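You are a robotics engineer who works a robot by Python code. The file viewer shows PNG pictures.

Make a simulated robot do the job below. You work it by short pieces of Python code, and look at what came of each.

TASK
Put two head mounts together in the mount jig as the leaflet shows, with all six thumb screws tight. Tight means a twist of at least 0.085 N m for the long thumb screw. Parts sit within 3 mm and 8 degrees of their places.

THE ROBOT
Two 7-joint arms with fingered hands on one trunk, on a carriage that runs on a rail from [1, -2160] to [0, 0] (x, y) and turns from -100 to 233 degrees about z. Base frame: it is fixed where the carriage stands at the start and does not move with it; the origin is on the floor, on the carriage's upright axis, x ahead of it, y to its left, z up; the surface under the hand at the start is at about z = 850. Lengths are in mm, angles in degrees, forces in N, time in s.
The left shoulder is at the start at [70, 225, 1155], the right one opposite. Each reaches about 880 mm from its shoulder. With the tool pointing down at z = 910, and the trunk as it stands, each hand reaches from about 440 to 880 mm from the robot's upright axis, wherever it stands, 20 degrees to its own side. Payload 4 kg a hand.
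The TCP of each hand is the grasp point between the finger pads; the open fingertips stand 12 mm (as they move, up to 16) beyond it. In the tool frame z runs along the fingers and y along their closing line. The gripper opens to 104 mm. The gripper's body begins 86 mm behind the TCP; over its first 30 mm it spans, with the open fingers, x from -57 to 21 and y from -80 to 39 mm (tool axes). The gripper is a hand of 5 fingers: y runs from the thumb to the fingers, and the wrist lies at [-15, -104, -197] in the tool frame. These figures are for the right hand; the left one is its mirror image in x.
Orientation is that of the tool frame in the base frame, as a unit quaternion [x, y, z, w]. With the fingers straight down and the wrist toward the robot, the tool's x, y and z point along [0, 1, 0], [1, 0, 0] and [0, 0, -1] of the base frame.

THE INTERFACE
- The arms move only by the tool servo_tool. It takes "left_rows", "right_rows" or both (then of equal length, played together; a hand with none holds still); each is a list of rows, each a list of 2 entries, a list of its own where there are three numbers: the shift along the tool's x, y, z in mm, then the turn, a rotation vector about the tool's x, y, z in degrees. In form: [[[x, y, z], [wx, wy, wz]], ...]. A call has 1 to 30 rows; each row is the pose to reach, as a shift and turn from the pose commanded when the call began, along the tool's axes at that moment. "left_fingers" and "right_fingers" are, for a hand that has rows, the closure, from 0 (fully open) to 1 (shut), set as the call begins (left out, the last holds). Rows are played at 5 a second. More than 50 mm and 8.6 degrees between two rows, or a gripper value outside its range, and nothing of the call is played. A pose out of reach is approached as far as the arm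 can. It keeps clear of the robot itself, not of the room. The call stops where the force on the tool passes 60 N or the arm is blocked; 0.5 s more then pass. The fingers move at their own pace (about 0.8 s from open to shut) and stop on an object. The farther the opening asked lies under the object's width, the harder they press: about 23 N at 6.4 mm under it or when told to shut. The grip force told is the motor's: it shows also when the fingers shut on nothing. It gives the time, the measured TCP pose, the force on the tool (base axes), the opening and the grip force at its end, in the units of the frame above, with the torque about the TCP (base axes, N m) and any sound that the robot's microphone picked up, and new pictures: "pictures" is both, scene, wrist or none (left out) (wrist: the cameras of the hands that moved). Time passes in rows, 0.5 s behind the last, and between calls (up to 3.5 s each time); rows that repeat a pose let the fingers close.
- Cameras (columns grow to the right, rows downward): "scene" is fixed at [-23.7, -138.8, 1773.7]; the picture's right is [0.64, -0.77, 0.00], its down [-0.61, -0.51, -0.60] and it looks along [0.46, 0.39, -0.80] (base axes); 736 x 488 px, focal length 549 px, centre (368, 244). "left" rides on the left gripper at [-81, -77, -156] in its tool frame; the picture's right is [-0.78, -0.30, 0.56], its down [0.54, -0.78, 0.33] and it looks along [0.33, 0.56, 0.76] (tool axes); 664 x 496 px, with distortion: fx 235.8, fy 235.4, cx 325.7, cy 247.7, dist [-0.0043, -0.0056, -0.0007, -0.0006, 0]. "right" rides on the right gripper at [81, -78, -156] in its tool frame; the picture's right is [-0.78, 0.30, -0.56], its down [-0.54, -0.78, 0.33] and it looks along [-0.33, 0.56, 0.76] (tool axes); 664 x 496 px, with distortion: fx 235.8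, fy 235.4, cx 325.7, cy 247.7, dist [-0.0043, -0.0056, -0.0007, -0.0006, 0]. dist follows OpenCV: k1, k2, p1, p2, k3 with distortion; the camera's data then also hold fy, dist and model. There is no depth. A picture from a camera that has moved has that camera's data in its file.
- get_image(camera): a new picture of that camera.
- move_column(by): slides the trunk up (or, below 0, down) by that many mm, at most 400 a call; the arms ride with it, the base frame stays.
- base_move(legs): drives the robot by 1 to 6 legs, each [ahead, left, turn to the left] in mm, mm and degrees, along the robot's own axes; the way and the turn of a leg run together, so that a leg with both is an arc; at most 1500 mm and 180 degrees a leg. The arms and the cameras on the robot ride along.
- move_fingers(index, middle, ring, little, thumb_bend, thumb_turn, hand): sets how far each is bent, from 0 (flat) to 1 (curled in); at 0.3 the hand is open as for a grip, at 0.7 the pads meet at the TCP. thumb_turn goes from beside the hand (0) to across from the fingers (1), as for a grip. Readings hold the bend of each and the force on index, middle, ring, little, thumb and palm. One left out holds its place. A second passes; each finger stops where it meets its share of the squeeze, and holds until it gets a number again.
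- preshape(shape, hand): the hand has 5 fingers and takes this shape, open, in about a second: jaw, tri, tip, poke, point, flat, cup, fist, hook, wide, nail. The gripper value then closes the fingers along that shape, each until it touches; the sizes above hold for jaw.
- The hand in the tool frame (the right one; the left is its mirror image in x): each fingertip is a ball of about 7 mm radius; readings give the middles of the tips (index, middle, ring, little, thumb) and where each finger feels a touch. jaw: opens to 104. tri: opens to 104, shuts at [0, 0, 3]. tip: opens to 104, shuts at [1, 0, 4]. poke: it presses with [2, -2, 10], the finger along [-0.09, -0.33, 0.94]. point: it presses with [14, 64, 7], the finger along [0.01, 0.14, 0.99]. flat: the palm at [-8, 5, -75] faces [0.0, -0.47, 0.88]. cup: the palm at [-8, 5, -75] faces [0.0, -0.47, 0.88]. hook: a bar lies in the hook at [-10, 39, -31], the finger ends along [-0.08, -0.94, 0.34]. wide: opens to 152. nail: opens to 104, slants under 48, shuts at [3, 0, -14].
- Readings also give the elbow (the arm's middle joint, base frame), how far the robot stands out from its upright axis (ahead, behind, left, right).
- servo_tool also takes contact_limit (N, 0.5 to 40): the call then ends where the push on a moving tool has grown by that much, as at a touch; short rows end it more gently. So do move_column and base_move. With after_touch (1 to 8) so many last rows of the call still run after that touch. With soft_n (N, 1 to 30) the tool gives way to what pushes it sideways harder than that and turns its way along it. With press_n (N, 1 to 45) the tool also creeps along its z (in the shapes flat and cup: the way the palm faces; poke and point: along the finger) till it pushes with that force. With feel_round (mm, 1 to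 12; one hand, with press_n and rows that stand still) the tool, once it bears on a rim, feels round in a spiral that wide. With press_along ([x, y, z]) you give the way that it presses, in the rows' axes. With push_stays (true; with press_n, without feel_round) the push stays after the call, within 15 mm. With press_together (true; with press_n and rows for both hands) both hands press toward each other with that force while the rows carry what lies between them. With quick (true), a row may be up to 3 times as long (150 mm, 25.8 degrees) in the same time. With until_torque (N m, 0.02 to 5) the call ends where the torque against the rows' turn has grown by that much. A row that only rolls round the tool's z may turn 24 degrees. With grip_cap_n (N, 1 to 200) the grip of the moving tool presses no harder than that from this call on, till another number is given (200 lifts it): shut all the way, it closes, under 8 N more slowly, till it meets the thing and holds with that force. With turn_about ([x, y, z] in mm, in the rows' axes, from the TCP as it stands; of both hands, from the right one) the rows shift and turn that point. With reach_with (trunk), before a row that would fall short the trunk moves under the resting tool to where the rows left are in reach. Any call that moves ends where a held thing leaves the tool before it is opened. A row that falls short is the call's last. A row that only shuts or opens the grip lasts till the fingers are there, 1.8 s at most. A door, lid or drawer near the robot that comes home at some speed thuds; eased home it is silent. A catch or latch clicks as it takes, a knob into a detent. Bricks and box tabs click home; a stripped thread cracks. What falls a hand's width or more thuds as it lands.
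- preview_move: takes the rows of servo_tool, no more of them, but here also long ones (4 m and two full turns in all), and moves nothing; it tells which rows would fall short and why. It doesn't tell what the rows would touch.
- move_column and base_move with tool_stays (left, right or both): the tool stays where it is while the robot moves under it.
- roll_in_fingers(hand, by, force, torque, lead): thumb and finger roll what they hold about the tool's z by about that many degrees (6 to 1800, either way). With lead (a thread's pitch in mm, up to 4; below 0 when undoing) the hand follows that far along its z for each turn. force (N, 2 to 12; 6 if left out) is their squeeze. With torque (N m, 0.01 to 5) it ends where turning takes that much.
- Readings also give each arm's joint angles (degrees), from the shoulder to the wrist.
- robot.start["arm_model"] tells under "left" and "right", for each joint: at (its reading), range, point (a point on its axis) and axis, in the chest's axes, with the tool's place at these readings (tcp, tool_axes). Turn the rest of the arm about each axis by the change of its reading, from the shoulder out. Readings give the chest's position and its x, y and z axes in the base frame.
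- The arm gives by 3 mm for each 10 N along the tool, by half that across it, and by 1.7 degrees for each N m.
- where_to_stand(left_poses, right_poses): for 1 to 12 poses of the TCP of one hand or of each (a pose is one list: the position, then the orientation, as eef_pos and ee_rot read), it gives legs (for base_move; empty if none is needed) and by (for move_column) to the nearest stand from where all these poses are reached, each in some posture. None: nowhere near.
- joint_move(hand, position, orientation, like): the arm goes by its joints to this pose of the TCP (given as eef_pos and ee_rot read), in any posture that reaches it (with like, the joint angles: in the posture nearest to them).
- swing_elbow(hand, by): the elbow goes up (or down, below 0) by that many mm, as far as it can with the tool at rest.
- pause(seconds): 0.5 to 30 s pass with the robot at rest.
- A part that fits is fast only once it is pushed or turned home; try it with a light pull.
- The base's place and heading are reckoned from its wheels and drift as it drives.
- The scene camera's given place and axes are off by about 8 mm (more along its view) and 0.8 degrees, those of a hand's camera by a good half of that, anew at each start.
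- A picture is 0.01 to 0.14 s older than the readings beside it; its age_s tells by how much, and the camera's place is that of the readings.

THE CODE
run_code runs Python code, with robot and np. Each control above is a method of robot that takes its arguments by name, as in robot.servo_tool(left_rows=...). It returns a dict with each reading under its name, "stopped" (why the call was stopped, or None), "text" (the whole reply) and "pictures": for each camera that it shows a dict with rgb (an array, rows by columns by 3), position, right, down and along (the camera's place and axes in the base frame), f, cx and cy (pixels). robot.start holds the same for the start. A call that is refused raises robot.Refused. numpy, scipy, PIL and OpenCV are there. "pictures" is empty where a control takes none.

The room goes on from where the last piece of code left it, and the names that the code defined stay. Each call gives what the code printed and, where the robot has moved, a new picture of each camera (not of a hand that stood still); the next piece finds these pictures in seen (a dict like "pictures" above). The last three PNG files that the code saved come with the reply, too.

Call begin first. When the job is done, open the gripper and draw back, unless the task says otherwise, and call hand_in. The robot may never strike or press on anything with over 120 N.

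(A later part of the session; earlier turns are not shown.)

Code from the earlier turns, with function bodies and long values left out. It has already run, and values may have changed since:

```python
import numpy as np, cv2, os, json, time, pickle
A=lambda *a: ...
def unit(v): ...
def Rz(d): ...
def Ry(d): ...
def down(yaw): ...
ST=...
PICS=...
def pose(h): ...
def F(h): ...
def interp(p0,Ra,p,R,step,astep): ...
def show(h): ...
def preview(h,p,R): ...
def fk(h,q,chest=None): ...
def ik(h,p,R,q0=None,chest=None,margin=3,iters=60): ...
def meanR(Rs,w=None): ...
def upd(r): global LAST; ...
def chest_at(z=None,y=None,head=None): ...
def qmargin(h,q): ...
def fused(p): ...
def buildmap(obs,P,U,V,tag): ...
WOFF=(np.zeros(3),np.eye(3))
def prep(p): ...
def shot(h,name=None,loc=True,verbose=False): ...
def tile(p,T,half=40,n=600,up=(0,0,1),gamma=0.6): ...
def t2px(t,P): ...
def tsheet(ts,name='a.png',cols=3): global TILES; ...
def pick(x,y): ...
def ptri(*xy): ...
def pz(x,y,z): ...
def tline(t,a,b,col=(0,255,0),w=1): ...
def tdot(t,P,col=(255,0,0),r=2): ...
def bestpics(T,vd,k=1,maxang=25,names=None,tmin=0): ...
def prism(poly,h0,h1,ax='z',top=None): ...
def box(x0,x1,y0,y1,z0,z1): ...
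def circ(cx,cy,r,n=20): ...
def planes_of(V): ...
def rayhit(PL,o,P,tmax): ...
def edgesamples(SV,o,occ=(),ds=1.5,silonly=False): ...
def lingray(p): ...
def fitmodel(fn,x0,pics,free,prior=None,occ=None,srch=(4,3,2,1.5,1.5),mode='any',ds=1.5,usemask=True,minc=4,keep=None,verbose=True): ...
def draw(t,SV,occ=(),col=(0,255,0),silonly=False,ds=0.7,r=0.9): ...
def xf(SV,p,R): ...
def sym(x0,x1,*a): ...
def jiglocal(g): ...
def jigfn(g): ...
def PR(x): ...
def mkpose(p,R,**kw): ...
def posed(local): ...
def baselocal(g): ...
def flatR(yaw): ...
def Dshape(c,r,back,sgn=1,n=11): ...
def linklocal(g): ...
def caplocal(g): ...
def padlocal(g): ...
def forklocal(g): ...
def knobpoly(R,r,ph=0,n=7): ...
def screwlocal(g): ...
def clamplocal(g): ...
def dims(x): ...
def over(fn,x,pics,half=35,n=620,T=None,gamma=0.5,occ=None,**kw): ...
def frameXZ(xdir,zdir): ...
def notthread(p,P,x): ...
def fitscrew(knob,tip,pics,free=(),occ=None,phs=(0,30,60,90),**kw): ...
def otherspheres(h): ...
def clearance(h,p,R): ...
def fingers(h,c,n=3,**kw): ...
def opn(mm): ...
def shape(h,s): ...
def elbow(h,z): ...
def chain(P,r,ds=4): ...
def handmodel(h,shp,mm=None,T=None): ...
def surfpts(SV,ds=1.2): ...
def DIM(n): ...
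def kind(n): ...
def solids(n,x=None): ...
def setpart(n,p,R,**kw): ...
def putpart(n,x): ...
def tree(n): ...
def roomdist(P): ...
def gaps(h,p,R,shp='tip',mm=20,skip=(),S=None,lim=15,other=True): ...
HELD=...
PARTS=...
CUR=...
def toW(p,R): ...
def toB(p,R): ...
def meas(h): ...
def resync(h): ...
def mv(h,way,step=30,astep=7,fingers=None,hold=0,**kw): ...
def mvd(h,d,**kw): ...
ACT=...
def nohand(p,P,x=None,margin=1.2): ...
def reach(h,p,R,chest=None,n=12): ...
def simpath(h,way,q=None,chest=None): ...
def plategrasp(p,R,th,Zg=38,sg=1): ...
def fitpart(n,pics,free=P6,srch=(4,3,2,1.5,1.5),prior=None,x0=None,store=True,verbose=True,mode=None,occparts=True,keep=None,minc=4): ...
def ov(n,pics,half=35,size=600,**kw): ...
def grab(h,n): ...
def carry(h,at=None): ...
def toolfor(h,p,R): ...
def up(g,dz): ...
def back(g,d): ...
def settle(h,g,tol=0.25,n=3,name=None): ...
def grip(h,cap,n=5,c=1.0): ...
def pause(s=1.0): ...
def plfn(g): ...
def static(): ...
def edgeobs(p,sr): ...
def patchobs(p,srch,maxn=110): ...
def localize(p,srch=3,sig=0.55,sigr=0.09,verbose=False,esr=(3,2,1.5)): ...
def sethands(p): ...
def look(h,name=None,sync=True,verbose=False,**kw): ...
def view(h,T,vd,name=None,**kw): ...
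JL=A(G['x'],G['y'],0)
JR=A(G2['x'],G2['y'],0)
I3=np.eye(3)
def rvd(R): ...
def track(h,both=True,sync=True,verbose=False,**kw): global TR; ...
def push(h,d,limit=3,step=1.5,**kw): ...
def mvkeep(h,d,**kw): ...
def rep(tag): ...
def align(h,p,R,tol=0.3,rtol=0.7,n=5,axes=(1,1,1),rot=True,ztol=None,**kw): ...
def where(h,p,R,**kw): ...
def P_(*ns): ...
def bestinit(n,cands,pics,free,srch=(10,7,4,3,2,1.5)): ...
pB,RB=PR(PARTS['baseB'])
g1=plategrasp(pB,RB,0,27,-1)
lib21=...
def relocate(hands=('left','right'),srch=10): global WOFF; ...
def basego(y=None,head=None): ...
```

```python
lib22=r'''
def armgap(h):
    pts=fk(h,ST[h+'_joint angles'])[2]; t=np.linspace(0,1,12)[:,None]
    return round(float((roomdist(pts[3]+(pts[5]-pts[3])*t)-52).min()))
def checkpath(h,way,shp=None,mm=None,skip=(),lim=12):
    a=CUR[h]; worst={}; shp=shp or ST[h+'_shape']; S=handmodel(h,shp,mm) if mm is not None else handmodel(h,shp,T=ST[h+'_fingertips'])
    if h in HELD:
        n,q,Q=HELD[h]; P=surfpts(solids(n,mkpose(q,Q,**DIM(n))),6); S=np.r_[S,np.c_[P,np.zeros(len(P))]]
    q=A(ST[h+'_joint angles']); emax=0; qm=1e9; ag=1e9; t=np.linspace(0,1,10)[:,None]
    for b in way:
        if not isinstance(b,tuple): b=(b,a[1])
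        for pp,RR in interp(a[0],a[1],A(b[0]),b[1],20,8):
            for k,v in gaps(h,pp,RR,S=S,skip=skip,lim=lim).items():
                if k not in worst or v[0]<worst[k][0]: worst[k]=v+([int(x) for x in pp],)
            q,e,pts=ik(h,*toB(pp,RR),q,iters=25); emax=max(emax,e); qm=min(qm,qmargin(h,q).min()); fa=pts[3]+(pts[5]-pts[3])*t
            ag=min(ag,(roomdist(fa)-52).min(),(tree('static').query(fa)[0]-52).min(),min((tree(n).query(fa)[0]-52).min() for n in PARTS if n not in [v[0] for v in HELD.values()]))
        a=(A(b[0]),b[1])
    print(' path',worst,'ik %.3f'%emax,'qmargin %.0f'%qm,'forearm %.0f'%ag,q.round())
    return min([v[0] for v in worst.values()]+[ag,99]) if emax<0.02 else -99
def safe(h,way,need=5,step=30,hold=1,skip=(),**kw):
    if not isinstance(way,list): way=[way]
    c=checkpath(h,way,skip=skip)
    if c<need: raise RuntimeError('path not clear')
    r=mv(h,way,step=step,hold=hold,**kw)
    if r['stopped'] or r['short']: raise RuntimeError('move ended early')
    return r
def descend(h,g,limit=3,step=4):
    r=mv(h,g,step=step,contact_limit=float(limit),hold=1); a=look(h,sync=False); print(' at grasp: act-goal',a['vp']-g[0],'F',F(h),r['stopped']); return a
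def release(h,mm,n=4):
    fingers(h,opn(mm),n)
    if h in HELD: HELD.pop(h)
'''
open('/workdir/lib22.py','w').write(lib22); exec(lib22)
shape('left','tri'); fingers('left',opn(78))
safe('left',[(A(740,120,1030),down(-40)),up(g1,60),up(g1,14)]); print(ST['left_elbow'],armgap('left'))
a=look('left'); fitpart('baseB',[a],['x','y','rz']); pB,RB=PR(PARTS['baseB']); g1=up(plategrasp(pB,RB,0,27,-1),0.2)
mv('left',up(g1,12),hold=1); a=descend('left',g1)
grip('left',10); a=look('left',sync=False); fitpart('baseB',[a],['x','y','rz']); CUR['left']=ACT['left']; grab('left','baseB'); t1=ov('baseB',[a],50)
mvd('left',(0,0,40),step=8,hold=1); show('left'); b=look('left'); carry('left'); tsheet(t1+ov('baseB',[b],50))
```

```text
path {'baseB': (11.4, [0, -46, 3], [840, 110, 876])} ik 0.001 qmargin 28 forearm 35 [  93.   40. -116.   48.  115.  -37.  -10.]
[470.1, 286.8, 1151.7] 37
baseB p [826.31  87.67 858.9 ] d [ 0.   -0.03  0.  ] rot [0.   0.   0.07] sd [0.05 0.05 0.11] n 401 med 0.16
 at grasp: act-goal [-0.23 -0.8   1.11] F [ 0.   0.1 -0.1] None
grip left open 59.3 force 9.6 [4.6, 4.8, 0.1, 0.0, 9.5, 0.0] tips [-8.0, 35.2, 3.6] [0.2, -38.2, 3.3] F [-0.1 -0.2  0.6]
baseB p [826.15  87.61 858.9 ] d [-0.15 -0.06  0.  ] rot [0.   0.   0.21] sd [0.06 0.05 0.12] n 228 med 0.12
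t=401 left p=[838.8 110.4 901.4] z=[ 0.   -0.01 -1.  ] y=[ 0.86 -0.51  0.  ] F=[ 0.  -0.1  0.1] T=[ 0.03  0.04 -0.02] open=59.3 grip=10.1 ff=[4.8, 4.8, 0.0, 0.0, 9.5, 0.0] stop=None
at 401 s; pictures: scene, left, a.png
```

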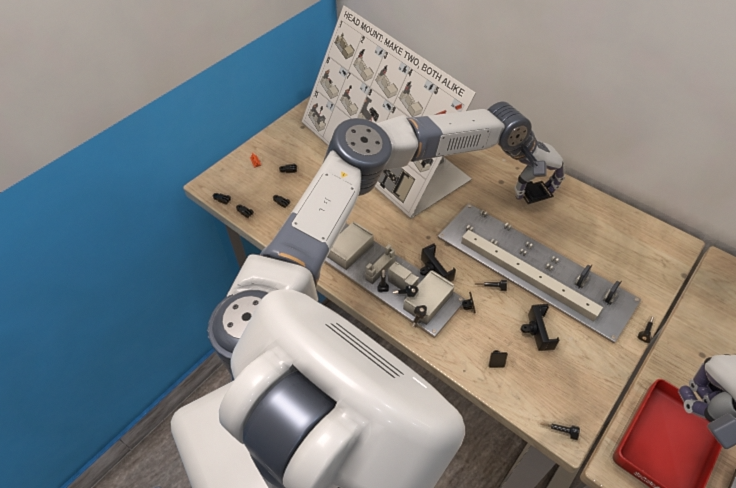

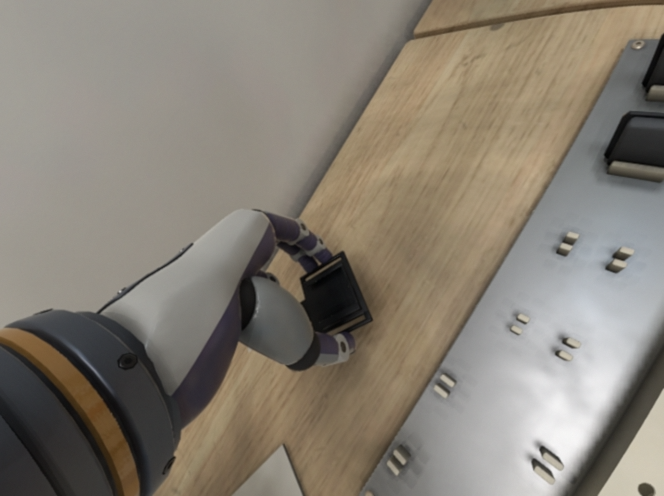

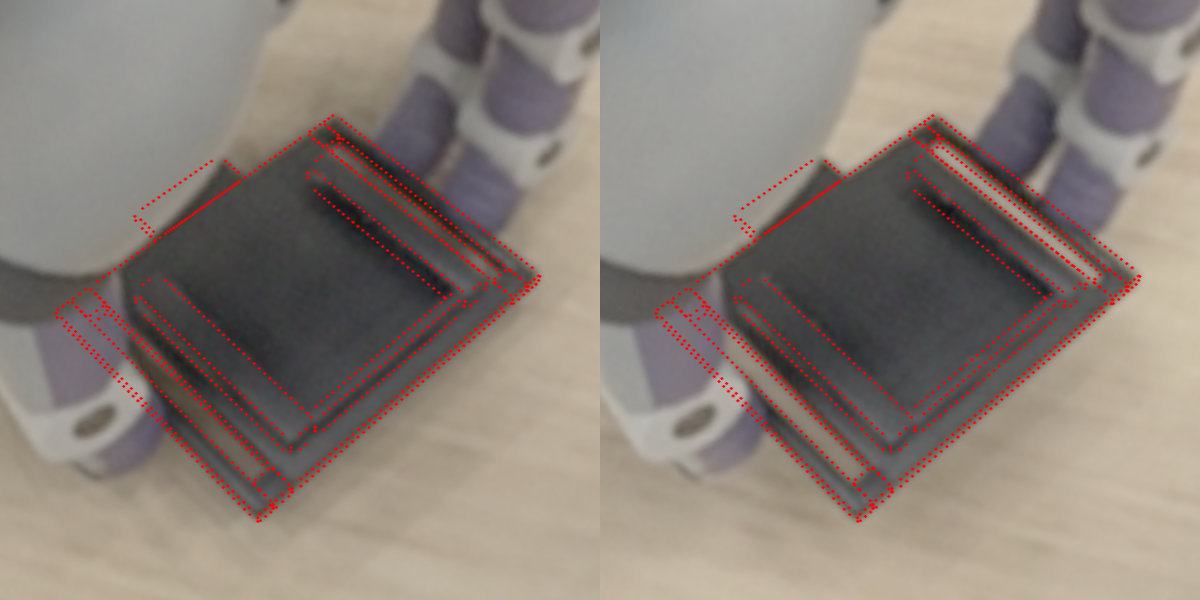

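```python
safe('left',[up(CUR['left'],90),(A(640,160,1040),down(-30))]); basego(head=0); carry('left'); print(ST['left_joint angles'])
for c in [(608,430),(608,400),(605,370),(615,460),(600,340)]:
  for al in (150,165,180):
    R2=flatR(al); p2=A(*c,858.9)-27*R2[:,2]; g2=toolfor('left',p2,R2); g3=plategrasp(p2,R2,35)
    print(c,al,gaps('left',*g2,'tri',78,['baseB']),gaps('left',*g3,'tip',78,['baseB']))
gj=plategrasp(JR+A(0,0,886.2),I3,35); print(gaps('left',*gj,'tip',80))
```

```text
path {} ik 0.001 qmargin 28 forearm 38 [ 127.   75. -119.  108.   86.  -59.   24.]
base [0.6, 1.5, 0.0] None
left nloc (110, 1054) off [-0.32  0.84 -0.75] [-0.06 -0.12  0.03]
right nloc (110, 72) off [ 0.69  0.88 -0.19] [-0.11  0.03  0.01]
WOFF [ 0.32  0.27 -0.  ] yaw 0.06 [0.6, 1.5, 0.0]
[127.3, 74.4, -119.9, 107.4, 86.3, -59.1, 24.5]
(608, 430) 150 {'room': (1.4, [0, -47, 3])} {'room': (1.1, [0, -47, 3]), 'baseA': (9.5, [-2, 17, -89])}
(608, 430) 165 {'room': (1.4, [0, -47, 3])} {'room': (1.1, [0, -47, 3]), 'baseA': (6.3, [0, -6, -101])}
(608, 430) 180 {'room': (1.4, [0, -47, 3])} {'room': (1.1, [0, -47, 3]), 'baseA': (2.5, [1, -21, -109])}
(608, 400) 150 {'room': (1.4, [0, -47, 3])} {'room': (1.1, [0, -47, 3]), 'static': (14.6, [-2, 49, -42])}
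(608, 400) 165 {'room': (1.4, [0, -47, 3])} {'room': (1.1, [0, -47, 3]), 'baseA': (11.3, [2, -28, -114])}
(608, 400) 180 {'room': (1.4, [0, -47, 3])} {'room': (1.1, [0, -47, 3]), 'baseA': (2.8, [-81, -78, -160])}
(605, 370) 150 {'room': (1.4, [0, -47, 3])} {'room': (1.1, [0, -47, 3]), 'static': (6.4, [-3, 45, -52])}
(605, 370) 165 {'room': (1.4, [0, -47, 3])} {'room': (1.1, [0, -47, 3]), 'static': (11.1, [-4, 42, -59]), 'baseA': (8.1, [-81, -78, -160])}
(605, 370) 180 {'room': (1.4, [0, -47, 3])} {'room': (1.1, [0, -47, 3]), 'baseA': (-3.2, [-81, -78, -160])}
(615, 460) 150 {'room': (1.4, [0, -47, 3])} {'room': (1.1, [0, -47, 3])}
(615, 460) 165 {'room': (1.4, [0, -47, 3])} {'room': (1.1, [0, -47, 3]), 'baseA': (13.7, [-2, 17, -89])}
(615, 460) 180 {'room': (1.4, [0, -47, 3])} {'room': (1.1, [0, -47, 3]), 'baseA': (10.8, [0, -6, -101]), 'cap1': (13.8, [0, -51, -18])}
(600, 340) 150 {'room': (1.4, [0, -47, 3])} {'room': (1.1, [0, -47, 3]), 'static': (1.9, [-3, 45, -52]), 'baseA': (10.8, [-81, -78, -160])}
(600, 340) 165 {'room': (1.4, [0, -47, 3])} {'room': (1.1, [0, -47, 3]), 'static': (7.1, [-4, 42, -59]), 'baseA': (-14.8, [-81, -78, -160])}
(600, 340) 180 {'room': (1.4, [0, -47, 3])} {'room': (1.1, [0, -47, 3])}
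{'static': (12.7, [0, -48, 3])}
at 405 s; pictures: scene, right, left
```

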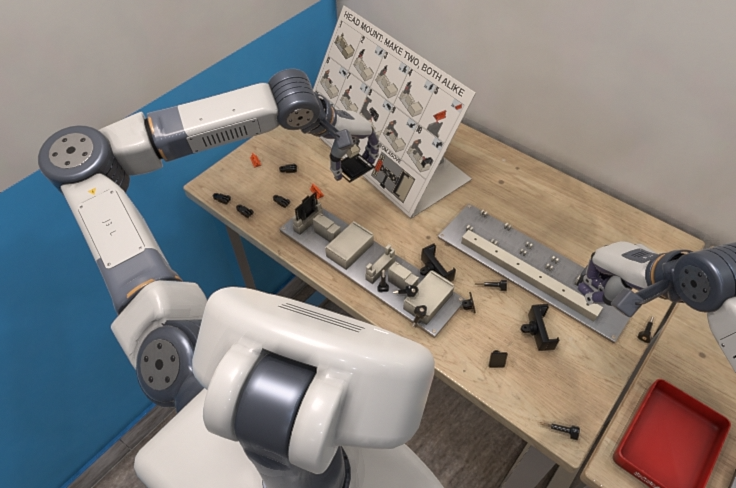

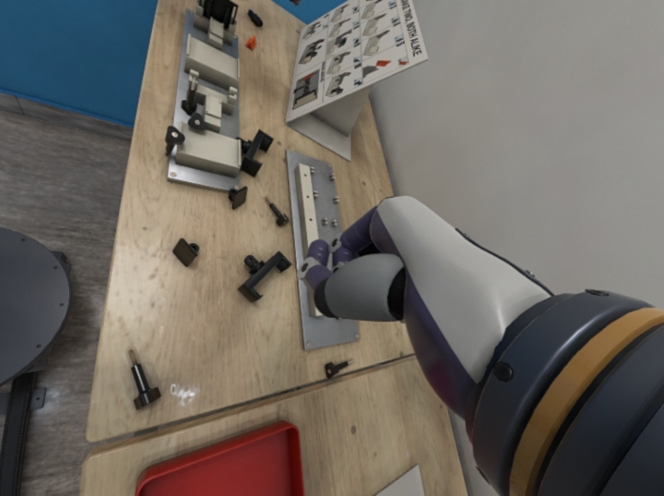

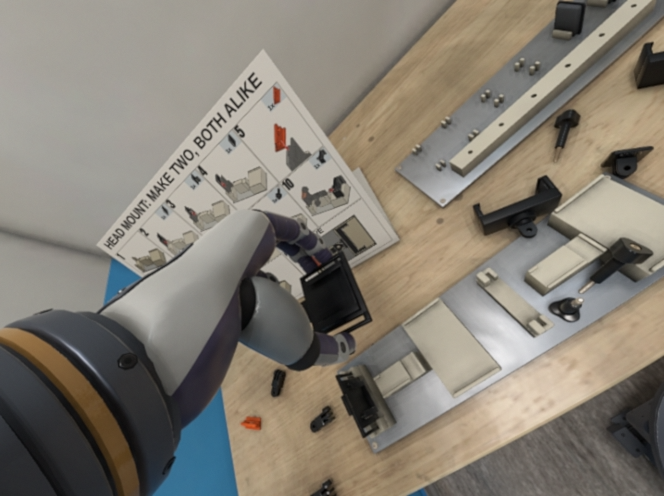

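```python
R2=flatR(160); p2=A(617,465,858.9)-27*R2[:,2]; g2=toolfor('left',p2,R2)
safe('left',[(A(590,450,1000),down(20))]); elbow('left',1100); resync('left'); print(ST['left_joint angles'])
safe('left',[up(g2,60),up(g2,8)]); look('left')
r=mv('left',up(g2,-2),step=2,contact_limit=2.5); show('left')
a=look('left'); carry('left'); release('left',76); a=look('left')
p,R=PR(PARTS['baseB']); setpart('baseB',A(p[0],p[1],858.9),flatR(np.degrees(np.arctan2(R[1,2],R[0,2])))); fitpart('baseB',[a],['x','y','rz'])
mvd('left',(0,0,50),step=15)
pB,RB=PR(PARTS['baseB']); g3=up(plategrasp(pB,RB,35),0.2)
safe('left',[(A(580,450,990),down(0)),up(g3,70)]); shape('left','tip'); fingers('left',opn(76)); print(ST['left_joint angles'],ST['left_elbow'])
safe('left',up(g3,14),step=15); a=look('left'); fitpart('baseB',[a],['x','y','rz'],store=False); tsheet(ov('baseB',[a],50))
```

```text
path {} ik 0.000 qmargin 23 forearm 187 [ 122.   70. -124.   97.   71.  -60.   53.]
[61.5, 67.9, -47.0, 97.5, 56.1, -79.6, 42.4]
 path {'room': (8.3, [-21, -12, 12], [617, 465, 870])} ik 0.000 qmargin 14 forearm 74 [ 57.  51. -54.  81.  31. -96.  89.]
t=414 left p=[616.9 464.5 862.5] z=[ 0.01  0.   -1.  ] y=[0.34 0.94 0.01] F=[0.9 0.6 1.5] T=[ 0.04 -0.01 -0.01] open=59.1 grip=9.5 ff=[5.1, 5.5, 0.0, 0.0, 9.2, 0.0] stop=None
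baseB p [642.53 457.06 858.9 ] d [0.55 1.16 0.  ] rot [ 0.    0.   -0.44] sd [0.05 0.06 0.12] n 280 med 0.21
 path {} ik 0.000 qmargin 18 forearm 110 [  59.   57.  -39.   52.  112.  -93. -132.]
[57.9, 57.0, -37.7, 52.0, 110.7, -93.5, -131.9] [242.3, 507.9, 1067.2]
 path {'baseB': (11.4, [0, -46, 3], [604, 470, 875])} ik 0.000 qmargin 23 forearm 103 [  54.   55.  -38.   49.  111.  -90. -138.]
baseB p [642.53 458.11 858.9 ] d [-0.    1.06  0.  ] rot [ 0.    0.   -0.15] sd [0.1  0.1  0.18] n 298 med 0.30
at 426 s; pictures: scene, left, a.png
```

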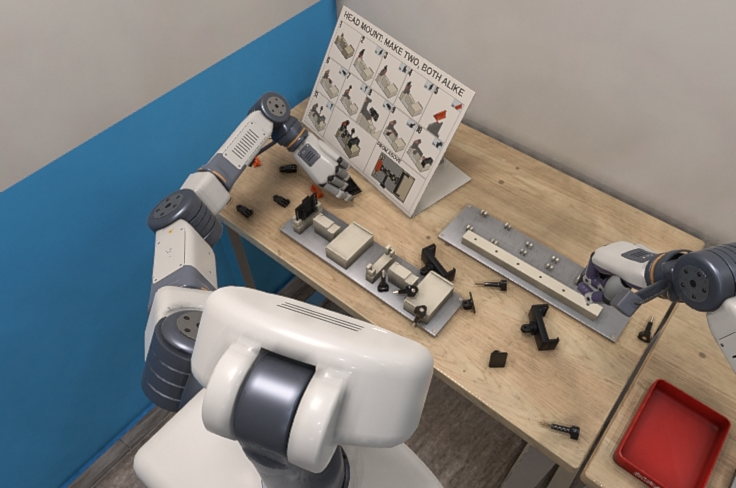

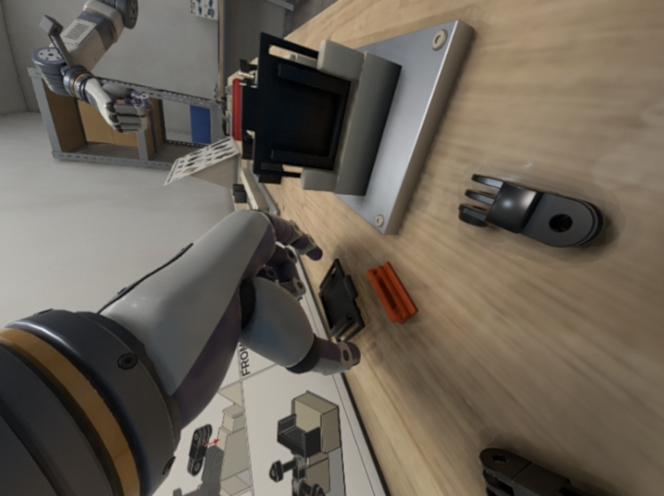

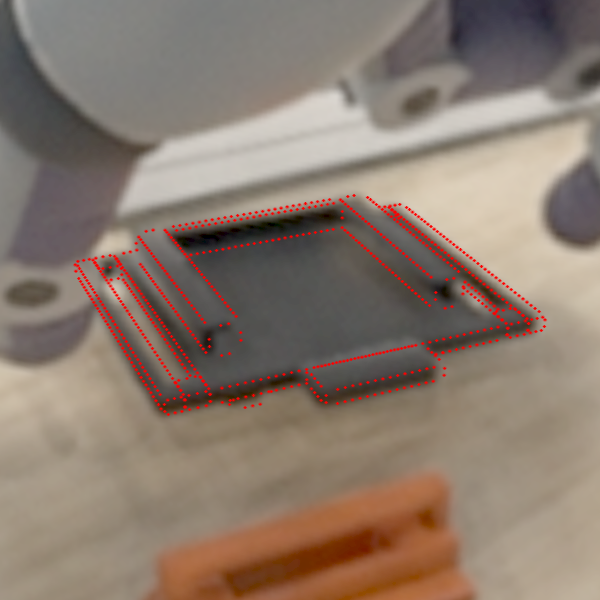

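```python
a=descend('left',g3); grip('left',12); CUR['left']=ACT['left']; grab('left','baseB')
mvd('left',(0,0,25),step=6,hold=1); print(ST['left_opening'])
goalB=JR+A(0,0,886.2); gj=toolfor('left',goalB,I3)
mid=(A(540,380,1020),meanR([CUR['left'][1],gj[1]]))
safe('left',[up(CUR['left'],70),mid,up(gj,80),up(gj,35)]); print(ST['left_joint angles'],ST['left_elbow']); carry('left')
safe('right',(A(560,20,1040),down(70)))
b=view('right',JR+A(0,0,925),(0.45,-1,0.5),half=50,N=3000,dr=(110,250),top=60,spread=0.15)
align('left',JR+A(0,0,912),I3,srch=(6,4,3,2,1.5),ztol=(0.4,0.4,1)); tsheet(ov('baseB',TR,55,700))
```

```text
at grasp: act-goal [-0.43  0.48  0.7 ] F [ 0.2 -0.5  0.3] None
grip left open 57.9 force 11.6 [11.8, 0.0, 0.0, 0.1, 12.0, 0.0] tips [0.2, 35.8, 3.6] [0.1, -38.4, 3.7] F [ 0.5 -0.1 -0.7]
57.9
 path {} ik 0.001 qmargin 20 forearm 96 [ 33.  86. -48. 116. 127. -23.  14.]
[33.5, 86.5, -49.0, 115.8, 127.8, -22.8, 13.4] [98.1, 564.2, 1134.4]
 path {} ik 0.000 qmargin 42 forearm 177 [ 96.  27. -84.  90.  99. -61.  -7.]
view right res 1.57 err 1.0 nloc (43, 671) [0.04 0.06 0.07] q [ 78. -11. -74.  29. 117. -54. -62.]
 align 0 err [ 1.14 -0.07 -8.23] rot [ 0.24 -0.17  1.17] n 424 med 0.18 sd [0.06 0.08 0.05]
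 align 1 err [-0.07  0.14 -0.02] rot [ 0.62 -0.62 -0.27] n 434 med 0.18 sd [0.06 0.07 0.05]
at 442 s; pictures: scene, right, left, a.png
```

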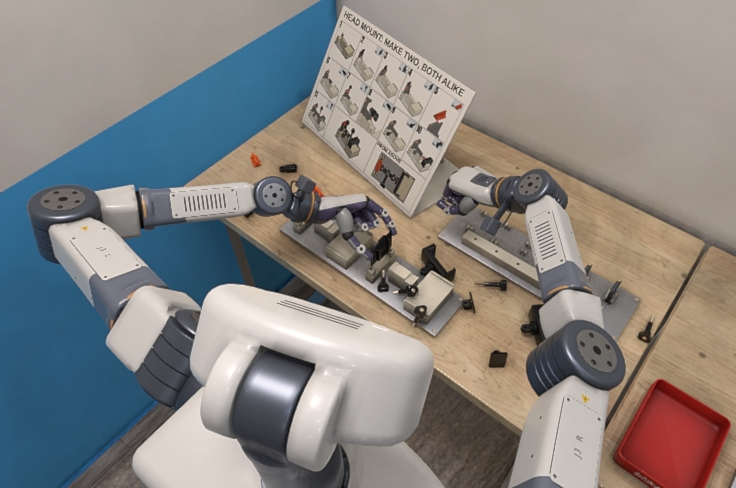

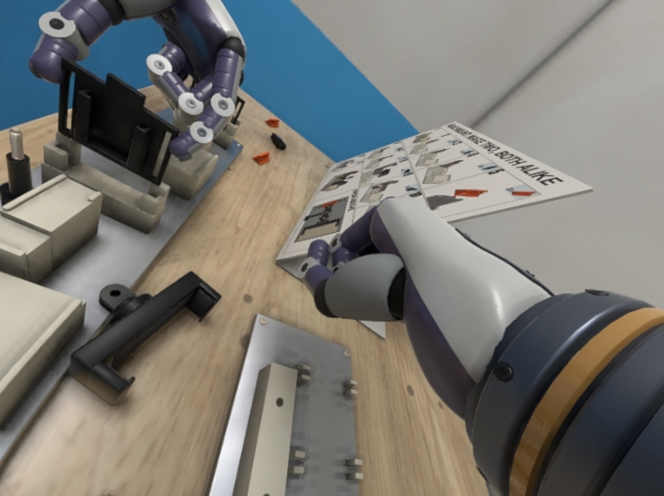

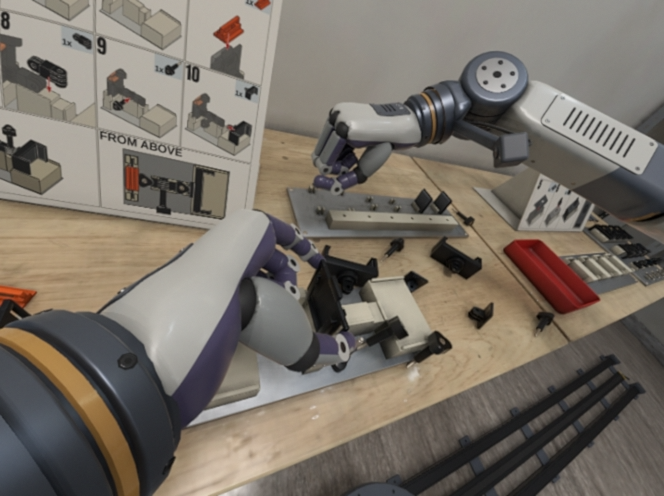

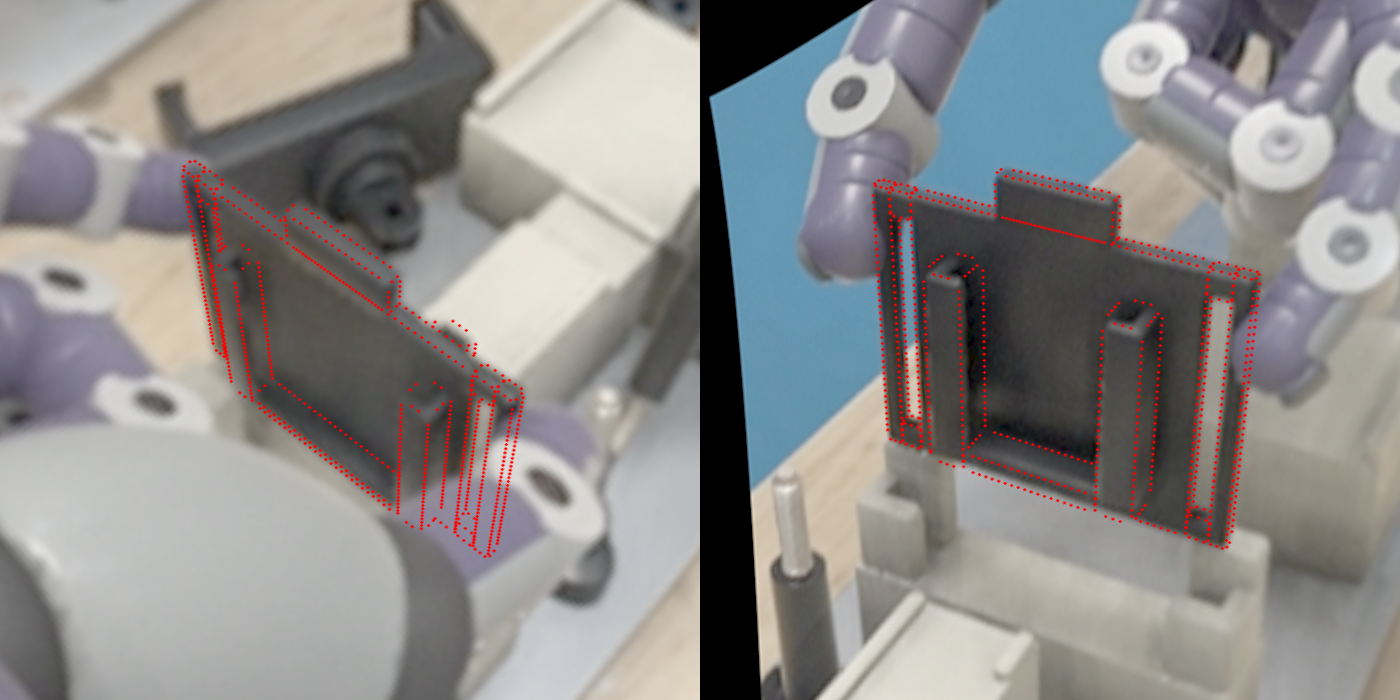

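```python
r=push('left',(0,0,-9),4); q,Q=where('left',goalB,I3)
if not r['stopped']:
    align('left',goalB,I3,axes=(1,1,0),tol=0.35,n=3)
    r=push('left',(0,0,-8),4); q,Q=where('left',goalB,I3)
if not r['stopped'] and q[2]<897:
    r=push('left',(0,0,goalB[2]-q[2]-3),5); q,Q=where('left',goalB,I3)
tsheet(ov('baseB',TR,55,600))
```

```text
push moved [-0.93  0.94 -8.89] F [0.3 0.5 0.4] T [0. 0. 0.] stop None open 57.9
 part-goal [-0.22 -0.12 18.03] rot [-0.52  0.64  0.29] n 437 med 0.19 F [0.3 0.5 0.4] cmd-act [ 0.24  0.1  -1.  ]
 align 0 err [ 0.2   0.12 -0.  ] rot [ 0.5  -0.64 -0.28] n 440 med 0.18 sd [0.06 0.08 0.05]
 push moved [-0.42  0.91 -8.74] F [-0.3  0.2  0.1] T [ 0.01  0.01 -0.02] stop None open 57.9
 part-goal [0.22 0.16 9.05] rot [-0.32  0.07 -0.25] n 378 med 0.20 F [-0.3  0.2  0.1] cmd-act [0.03 0.04 0.46]
  >> stopped in row 9 (left hand): the force on the tool changed by as much as was asked; the commanded pose now lies on the row's line, as far along as the tool got
 push moved [ -1.01   1.57 -10.56] F [ 0.  -1.   2.4] T [-0.01 -0.06 -0.03] stop stopped in row 9 (left hand): the force on the tool changed by as much as was asked; the commanded pose now lies on the row's line, as far along as the tool got open 57.9
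 part-goal [-0.11 -0.1   0.38] rot [-0.94  0.09  0.16] n 374 med 0.21 F [ 0.  -1.   2.4] cmd-act [-0.72  0.87 -0.09]
at 447 s; pictures: scene, left, a.png
```

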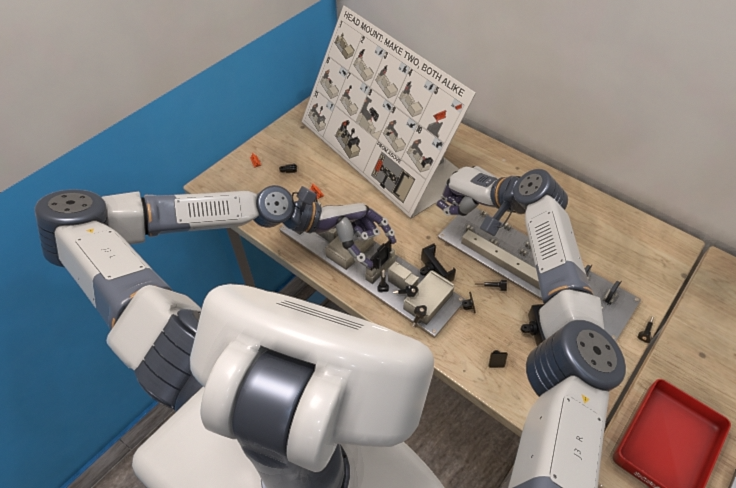

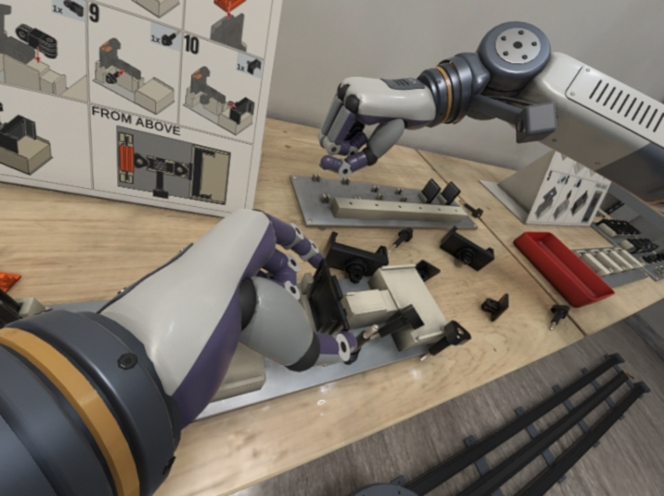

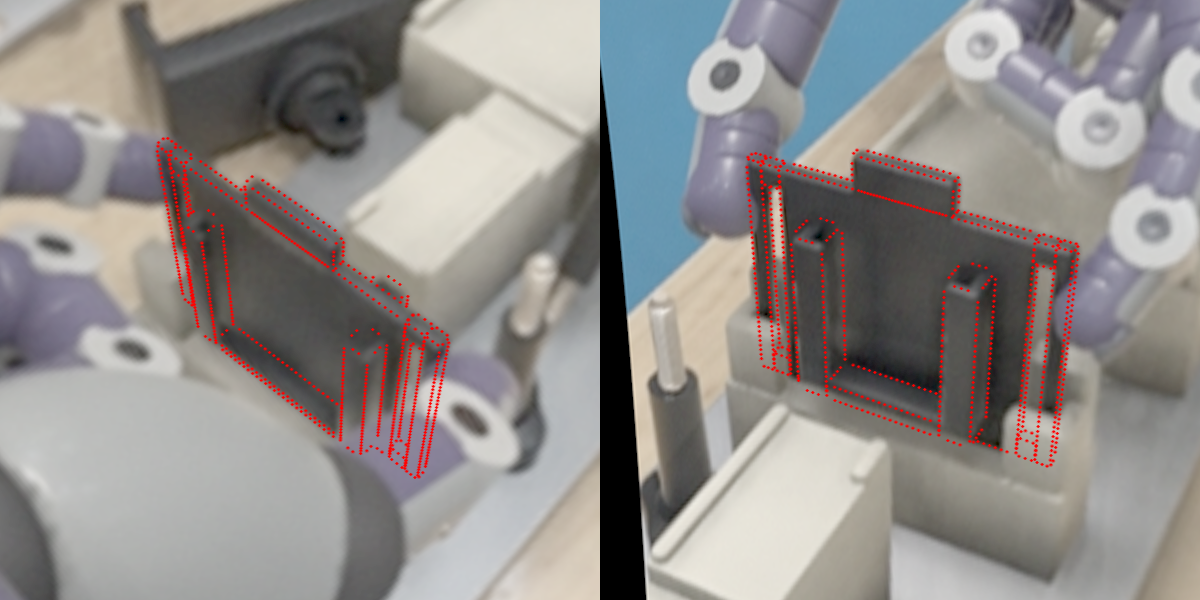

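```python
mvkeep('left',(0,-0.5,-2)); mvkeep('left',(0,0,2.5))
release('left',78); mv('left',[CUR['left'][0]+A(0,8,15),CUR['left'][0]+A(0,20,60)],step=10)
a=look('left'); b=look('right'); fitpart('baseB',[a,b])
safe('right',[CUR['right'][0]+A(-40,-80,50),(A(540,-60,1040),down(40))])
safe('left',[(A(490,380,1060),down(-40))]); print(ST['left_joint angles'],ST['right_joint angles'])
def thickgrasp(p,R,Z,Y,sg=1,tilt=0):
    y=sg*R[:,1]; z=-R[:,2]; Rt=np.array([np.cross(y,z),y,z]).T@Ry(tilt)
    return p+R[:,2]*Z+R[:,1]*Y-3.6*Rt[:,2]+0.3*y,Rt
for n in('fork1','fork2'):
    for h,sg in(('right',1),('left',-1)):
        g=thickgrasp(*PR(PARTS[n]),32.5,-1.66,sg); print(n,h,gaps(h,*g,'tip',16,[n],other=False),[ (hd,reach(h,*g,chest_at(None,0,hd))) for hd in ((0,20,-20) if h=='right' else (0,-20,-40))])
for J,hds in((JR,(0,10)),(JL,(20,30))):
    g=thickgrasp(J+A(0,-1.7,918),I3,32.5,-1.66,1); print([(hd,reach('right',*g,chest_at(None,0,hd))) for hd in hds],gaps('right',*g,'tip',12,other=False))
```

```text
F [-0.8 -0.1  5.4] T [ 0.02 -0.05 -0.04] lag [ 1.64 -0.71  0.72] None
 F [ 0.7 -0.1  3.2] T [ 0.01 -0.03  0.  ] lag [ 1.22 -0.47 -1.15] None
baseB p [485.27 254.95 886.37] d [ 0.37 -0.26 -0.21] rot [ 0.52 -0.3  -0.32] sd [0.08 0.14 0.06 0.17 0.12 0.08] n 436 med 0.16
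 path {} ik 0.000 qmargin 18 forearm 141 [107.  40. -97. 109.  83. -57.  34.]
 path {} ik 0.000 qmargin 30 forearm 132 [ 56.  78. -34. 106. 100. -78. -15.]
[55.0, 78.3, -33.1, 105.2, 99.8, -77.8, -16.2] [109.1, 40.0, -100.4, 109.5, 84.3, -55.1, 34.6]
fork1 right {'static': (8.4, [0, -26, -19])} [(0, (9, array([  94.,  -14., -114.,   79.,   64., -105.,  138.]), array([ 396., -127., 1176.]))), (20, (9, array([ 100.,    9., -121.,   99.,   73., -106.,  154.]), array([ 469., -104., 1211.]))), (-20, None)]
fork1 left {'static': (4.8, [-1, 32, -23])} [(0, (4, array([ 80.,  17., -86.,  81., -92., 111.,  20.]), array([ 397.,  303., 1107.]))), (-20, (25, array([ 103.,   44., -117.,  102.,  -74.,   90.,   28.]), array([ 456.,  311., 1209.]))), (-40, (14, array([ 119.,   77., -133.,  118.,  -79.,   92.,   32.]), array([ 476.,  322., 1194.])))]
fork2 right {} [(0, (4, array([  98.,   -9., -128.,   59.,  134., -111., -162.]), array([ 402., -158., 1193.]))), (20, (10, array([ 107.,   17., -137.,   85.,  -41.,   97.,   25.]), array([ 472., -162., 1243.]))), (-20, None)]
fork2 left {} [(0, (12, array([  83.,   11.,  -93.,  103., -115.,  103.,  -50.]), array([ 405.,  268., 1119.]))), (-20, (23, array([  99.,   33., -111.,  120.,   75.,  -92.,  147.]), array([ 476.,  247., 1199.]))), (-40, (8, array([  91.,   64., -104.,  136.,   70., -101.,  153.]), array([ 517.,  246., 1158.])))]
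[(0, (14, array([  96.,   -9., -101.,   68.,  112.,  -46.,  -20.]), array([ 401., -155., 1195.]))), (10, (26, array([ 71.,   3., -65.,  80.,  72., -72., -10.]), array([ 427., -151., 1057.])))] {'baseB': (4.4, [0, 13, 4])}
[(20, None), (30, (23, array([ 89.,  -0., -90.,  55.,  92., -53.,  -5.]), array([ 456.,   29., 1154.])))] {'baseA': (4.9, [0, 13, 4])}
at 458 s; pictures: scene, right, left
```

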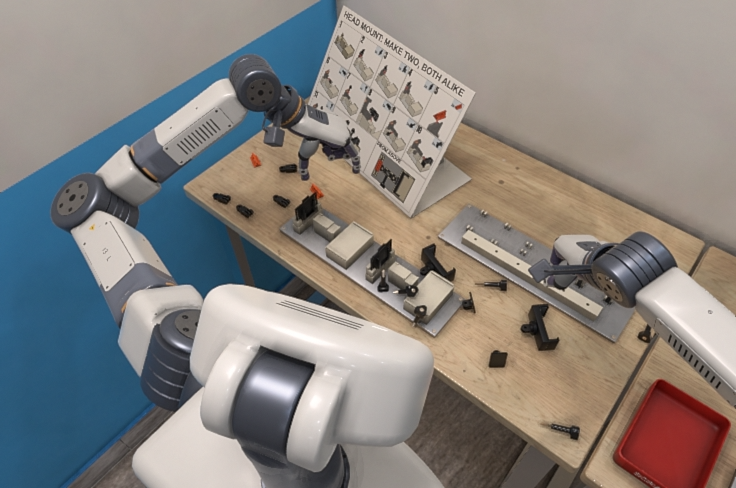

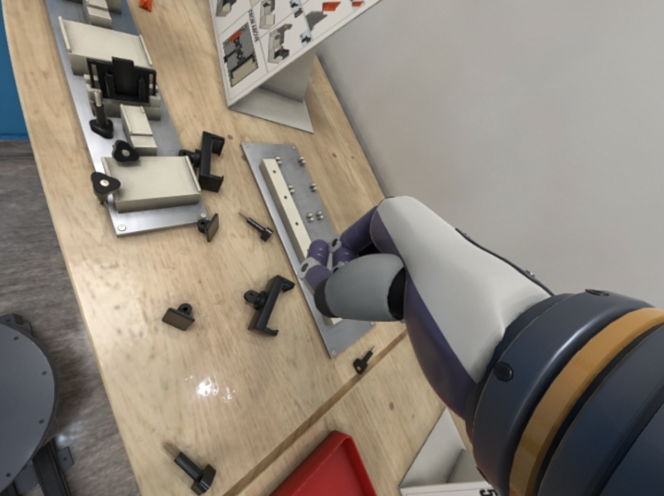

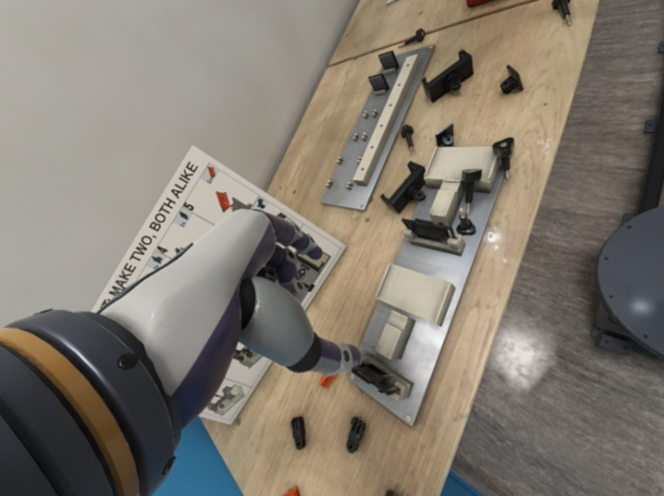

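```python
gF1=thickgrasp(*PR(PARTS['fork1']),32.5,-1.66,1); gF2=thickgrasp(*PR(PARTS['fork2']),32.5,-1.66,-1)
gRR=thickgrasp(JR+A(0,-1.7,935),I3,32.5,-1.66,1); gLL=thickgrasp(JL+A(0,-1.7,935),I3,32.5,-1.66,-1)
for z in (1230,1300):
    print(z,'f1 right',[(hd,reach('right',*gF1,chest_at(z,0,hd))) for hd in (0,15)])
    print(z,'JR right',[(hd,reach('right',*gRR,chest_at(z,0,hd))) for hd in (0,15)])
    print(z,'f2 left',[(hd,reach('left',*gF2,chest_at(z,0,hd))) for hd in (0,-20)])
    print(z,'JL left',[(hd,reach('left',*gLL,chest_at(z,0,hd))) for hd in (0,)])
```

```text
1230 f1 right [(0, (8, array([  85.,  -15., -117.,   74.,   57., -103.,  139.]), array([ 391., -120., 1190.]))), (15, (7, array([  86.,    4., -116.,   89.,   59., -108.,  149.]), array([ 454., -116., 1195.])))]
1230 JR right [(0, (15, array([ 85.,  -8., -95.,  67.,  98., -49., -19.]), array([ 402., -157., 1200.]))), (15, (34, array([ 67.,  11., -69.,  85.,  70., -67.,  -8.]), array([ 439., -161., 1103.])))]
1230 f2 left [(0, (8, array([  65.,   10.,  -85.,   99.,   47., -107.,  123.]), array([ 377.,  266., 1089.]))), (-20, (16, array([  76.,   35.,  -98.,  116., -121.,   99.,  -37.]), array([ 468.,  259., 1159.])))]
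1230 JL left [(0, (24, array([ 53.,  70., -49.,  76., -66.,  91.,  92.]), array([ 180.,  540., 1162.])))]
1300 f1 right [(0, (8, array([  64.,  -13., -105.,   65.,   31., -107.,  129.]), array([ 363., -132., 1154.]))), (15, (11, array([  77.,    1., -119.,   81.,   54., -104.,  150.]), array([ 442., -105., 1217.])))]
1300 JR right [(0, (12, array([  86.,  -11., -110.,   63.,  111.,  -36.,  -26.]), array([ 398., -140., 1269.]))), (15, (35, array([ 73.,  12., -89.,  81.,  78., -48.,  -7.]), array([ 450., -168., 1202.])))]
1300 f2 left [(0, (7, array([  45.,    8.,  -73.,   93., -156.,  108.,  -70.]), array([ 316.,  251., 1066.]))), (-20, (9, array([  50.,   33.,  -78.,  110.,   37., -106.,  131.]), array([ 414.,  269., 1111.])))]
1300 JL left [(0, (40, array([ 77.,  71., -96.,  72., -50.,  75.,  79.]), array([ 196.,  540., 1269.])))]
at 458 s; pictures: none, as the robot has not moved
```

```python
for t in (-20,0,20):
    g=thickgrasp(*PR(PARTS['fork1']),32.5,-1.66,1,t); gj=thickgrasp(JR+A(0,-1.7,918),I3,32.5,-1.66,1,t)
    print(t,'z',gj[1][:,2],reach('right',*g,chest_at(None,0,10)),reach('right',*gj,chest_at(None,0,10)),gaps('right',*g,'tip',16,['fork1'],other=False),gaps('right',*gj,'tip',12,other=False))
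    g=thickgrasp(*PR(PARTS['fork2']),32.5,-1.66,-1,t); gj=thickgrasp(JL+A(0,-1.7,918),I3,32.5,-1.66,-1,t)
    print('  L z',gj[1][:,2],reach('left',*g,chest_at(None,0,-20)),reach('left',*gj),gaps('left',*g,'tip',16,['fork2'],other=False),gaps('left',*gj,'tip',12,other=False))
print(preview('right',*up(gF1,20))[:300])
```

```text
-20 z [ 0.34  0.   -0.94] (7, array([ 103.,  -16., -132.,   69.,   94., -103.,  127.]), array([ 401.,  -45., 1219.])) (30, array([ 87.,   7., -90.,  94.,  63., -56.,   7.]), array([ 446., -173., 1144.])) {'static': (2.4, [0, -27, -23])} {'baseB': (4.3, [0, 13, 4])}
  L z [-0.34  0.   -0.94] (12, array([  77.,   43.,  -92.,  132.,   49., -100.,  157.]), array([ 456.,  305., 1100.])) (15, array([ 101.,   59., -115.,   57.,  -41.,  100.,   92.]), array([ 255.,  510., 1188.])) {} {'baseA': (4.9, [0, -14, 3])}
0 z [ 0.  0. -1.] (6, array([  94.,   -1., -114.,   89.,   65., -109.,  145.]), array([ 438., -126., 1177.])) (25, array([ 69.,   2., -63.,  80.,  71., -74., -11.]), array([ 423., -147., 1050.])) {'static': (8.4, [0, -26, -19])} {'baseB': (4.4, [0, 13, 4])}
  L z [ 0.  0. -1.] (8, array([  80.,   36.,  -90.,  120., -114.,  107.,  -38.]), array([ 471.,  263., 1113.])) (23, array([ 72.,  73., -68.,  77., -59.,  92.,  94.]), array([ 180.,  546., 1134.])) {} {'baseA': (4.9, [0, -14, 3])}
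20 z [-0.34  0.   -0.94] (10, array([  19.,  -13.,  -41.,  104.,  -53., -104.,   78.]), array([ 212., -100.,  856.])) (26, array([ 90.,   3., -95.,  63., 125., -58., -24.]), array([ 443., -147., 1158.])) {'static': (8.9, [0, -16, 3])} {'baseB': (4.5, [0, 13, 4])}
  L z [ 0.34  0.   -0.94] (20, array([ 111.,   18., -127.,  105.,  -81.,   86.,  -51.]), array([ 466.,  165., 1266.])) (46, array([ 77.,  86., -79.,  92., -53.,  69.,  81.]), array([ 110.,  564., 1156.])) {} {'baseA': (4.9, [0, -14, 3])}
every row is in reach
right fingertips at the last pose, as now bent (base frame): [[523.0, 89.0, 960.0], [511.0, 80.0, 959.0], [497.0, 72.0, 964.0], [488.0, 63.0, 968.0], [556.0, 76.0, 928.0]]
at 458 s; pictures: scene
```

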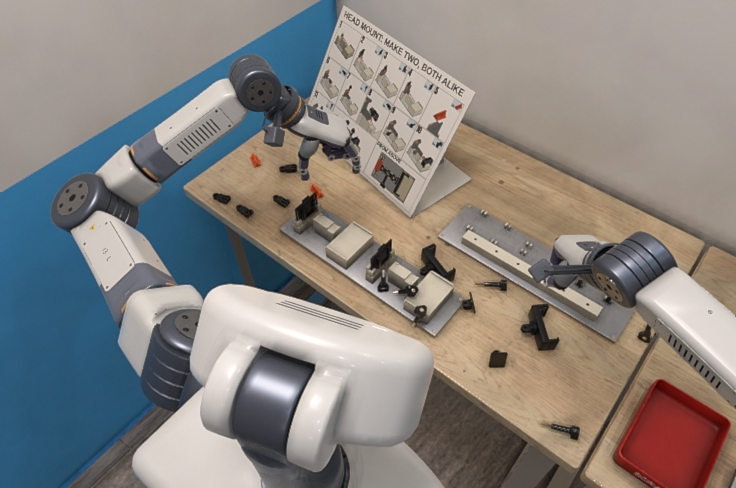

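```python
shape('right','tip'); fingers('right',opn(14))
gF1=thickgrasp(*PR(PARTS['fork1']),33.3,-1.66,1)
safe('right',[(A(560,20,1000),down(-10)),back(gF1,70),back(gF1,20)]); print(ST['right_joint angles'],ST['right_elbow'])
a=look('right'); fitpart('fork1',[a],['x','y','rz'],store=False); print(a['nloc'],a['vp']-back(gF1,20)[0]); tsheet(ov('fork1',[a],40))
```

```text
path {'fork1': (11.6, [1, 12, 4], [527, 75, 906])} ik 0.000 qmargin 7 forearm 108 [  99.  -15. -115.   81.   69. -104.  139.]
[86.7, -10.8, -102.8, 80.3, 52.5, -115.0, 132.5] [401.2, -139.3, 1141.0]
fork1 p [538.11  63.45 851.42] d [-0.12 -0.48  0.  ] rot [0.   0.   1.05] sd [0.14 0.16 0.63] n 104 med 0.19
(18, 702) [-0.12  1.15 -0.14]
at 465 s; pictures: scene, right, a.png
```

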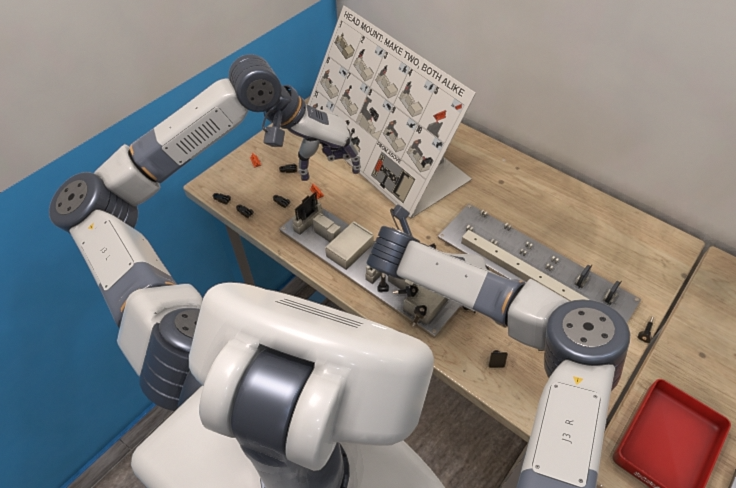

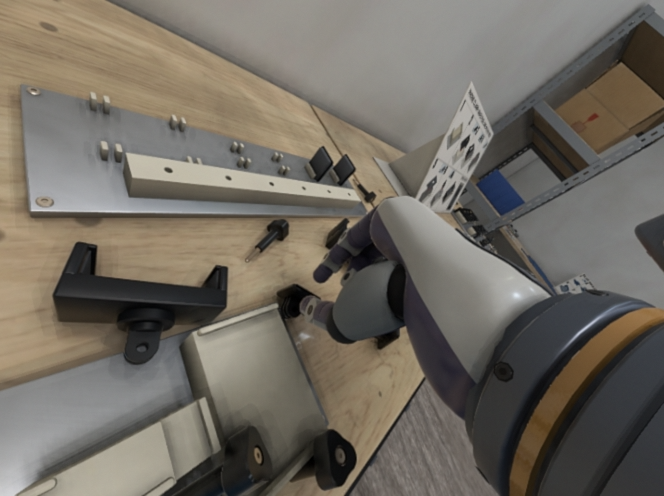

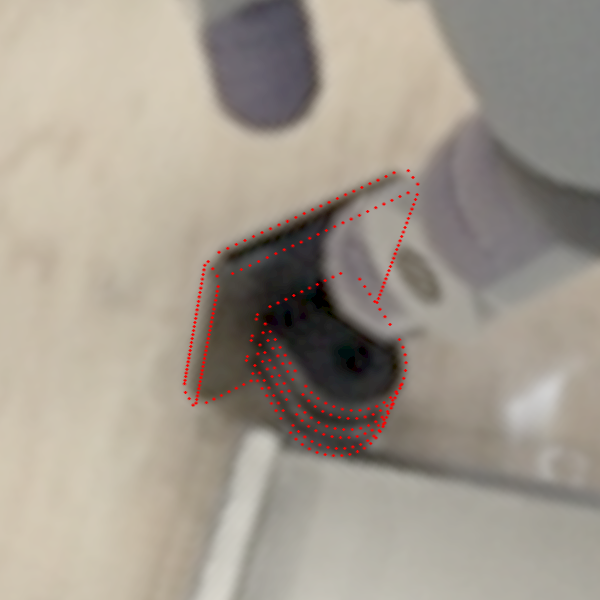

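```python
elbow('right',1190); print(ST['right_joint angles']); look('right')
mv('right',back(gF1,10),step=5,hold=1); look('right')
a=descend('right',gF1); print(ST['right_joint angles'])
grip('right',10); a=look('right'); grab('right','fork1'); t1=ov('fork1',[a],40)
mvd('right',(0,0,25),step=5,hold=1); b=look('right'); carry('right'); print(ST['right_opening'],ST['right_finger forces']); tsheet(t1+ov('fork1',[b],40))
```

```text
[96.0, -13.5, -112.3, 80.5, 65.7, -106.7, 137.8]
  >> stopped in row 4 (right hand): the force on the tool changed by as much as was asked; the commanded pose now lies on the row's line, as far along as the tool got
 at grasp: act-goal [ 0.41 -0.24 -1.4 ] F [-0.3  0.3  0.7] stopped in row 4 (right hand): the force on the tool changed by as much as was asked; the commanded pose now lies on the row's line, as far along as the tool got
[86.0, -11.0, -105.9, 79.2, 52.8, -112.5, 133.8]
grip right open 0.6 force 9.8 [8.9, 0.0, 0.0, 0.0, 9.7, 0.0] tips [0.6, 7.4, 3.2] [0.4, -7.2, 3.0] F [-0.5  0.7  0.3]
1.1 [8.8, 0.1, 0.0, 0.0, 9.3, 0.1]
at 472 s; pictures: scene, right, a.png
```

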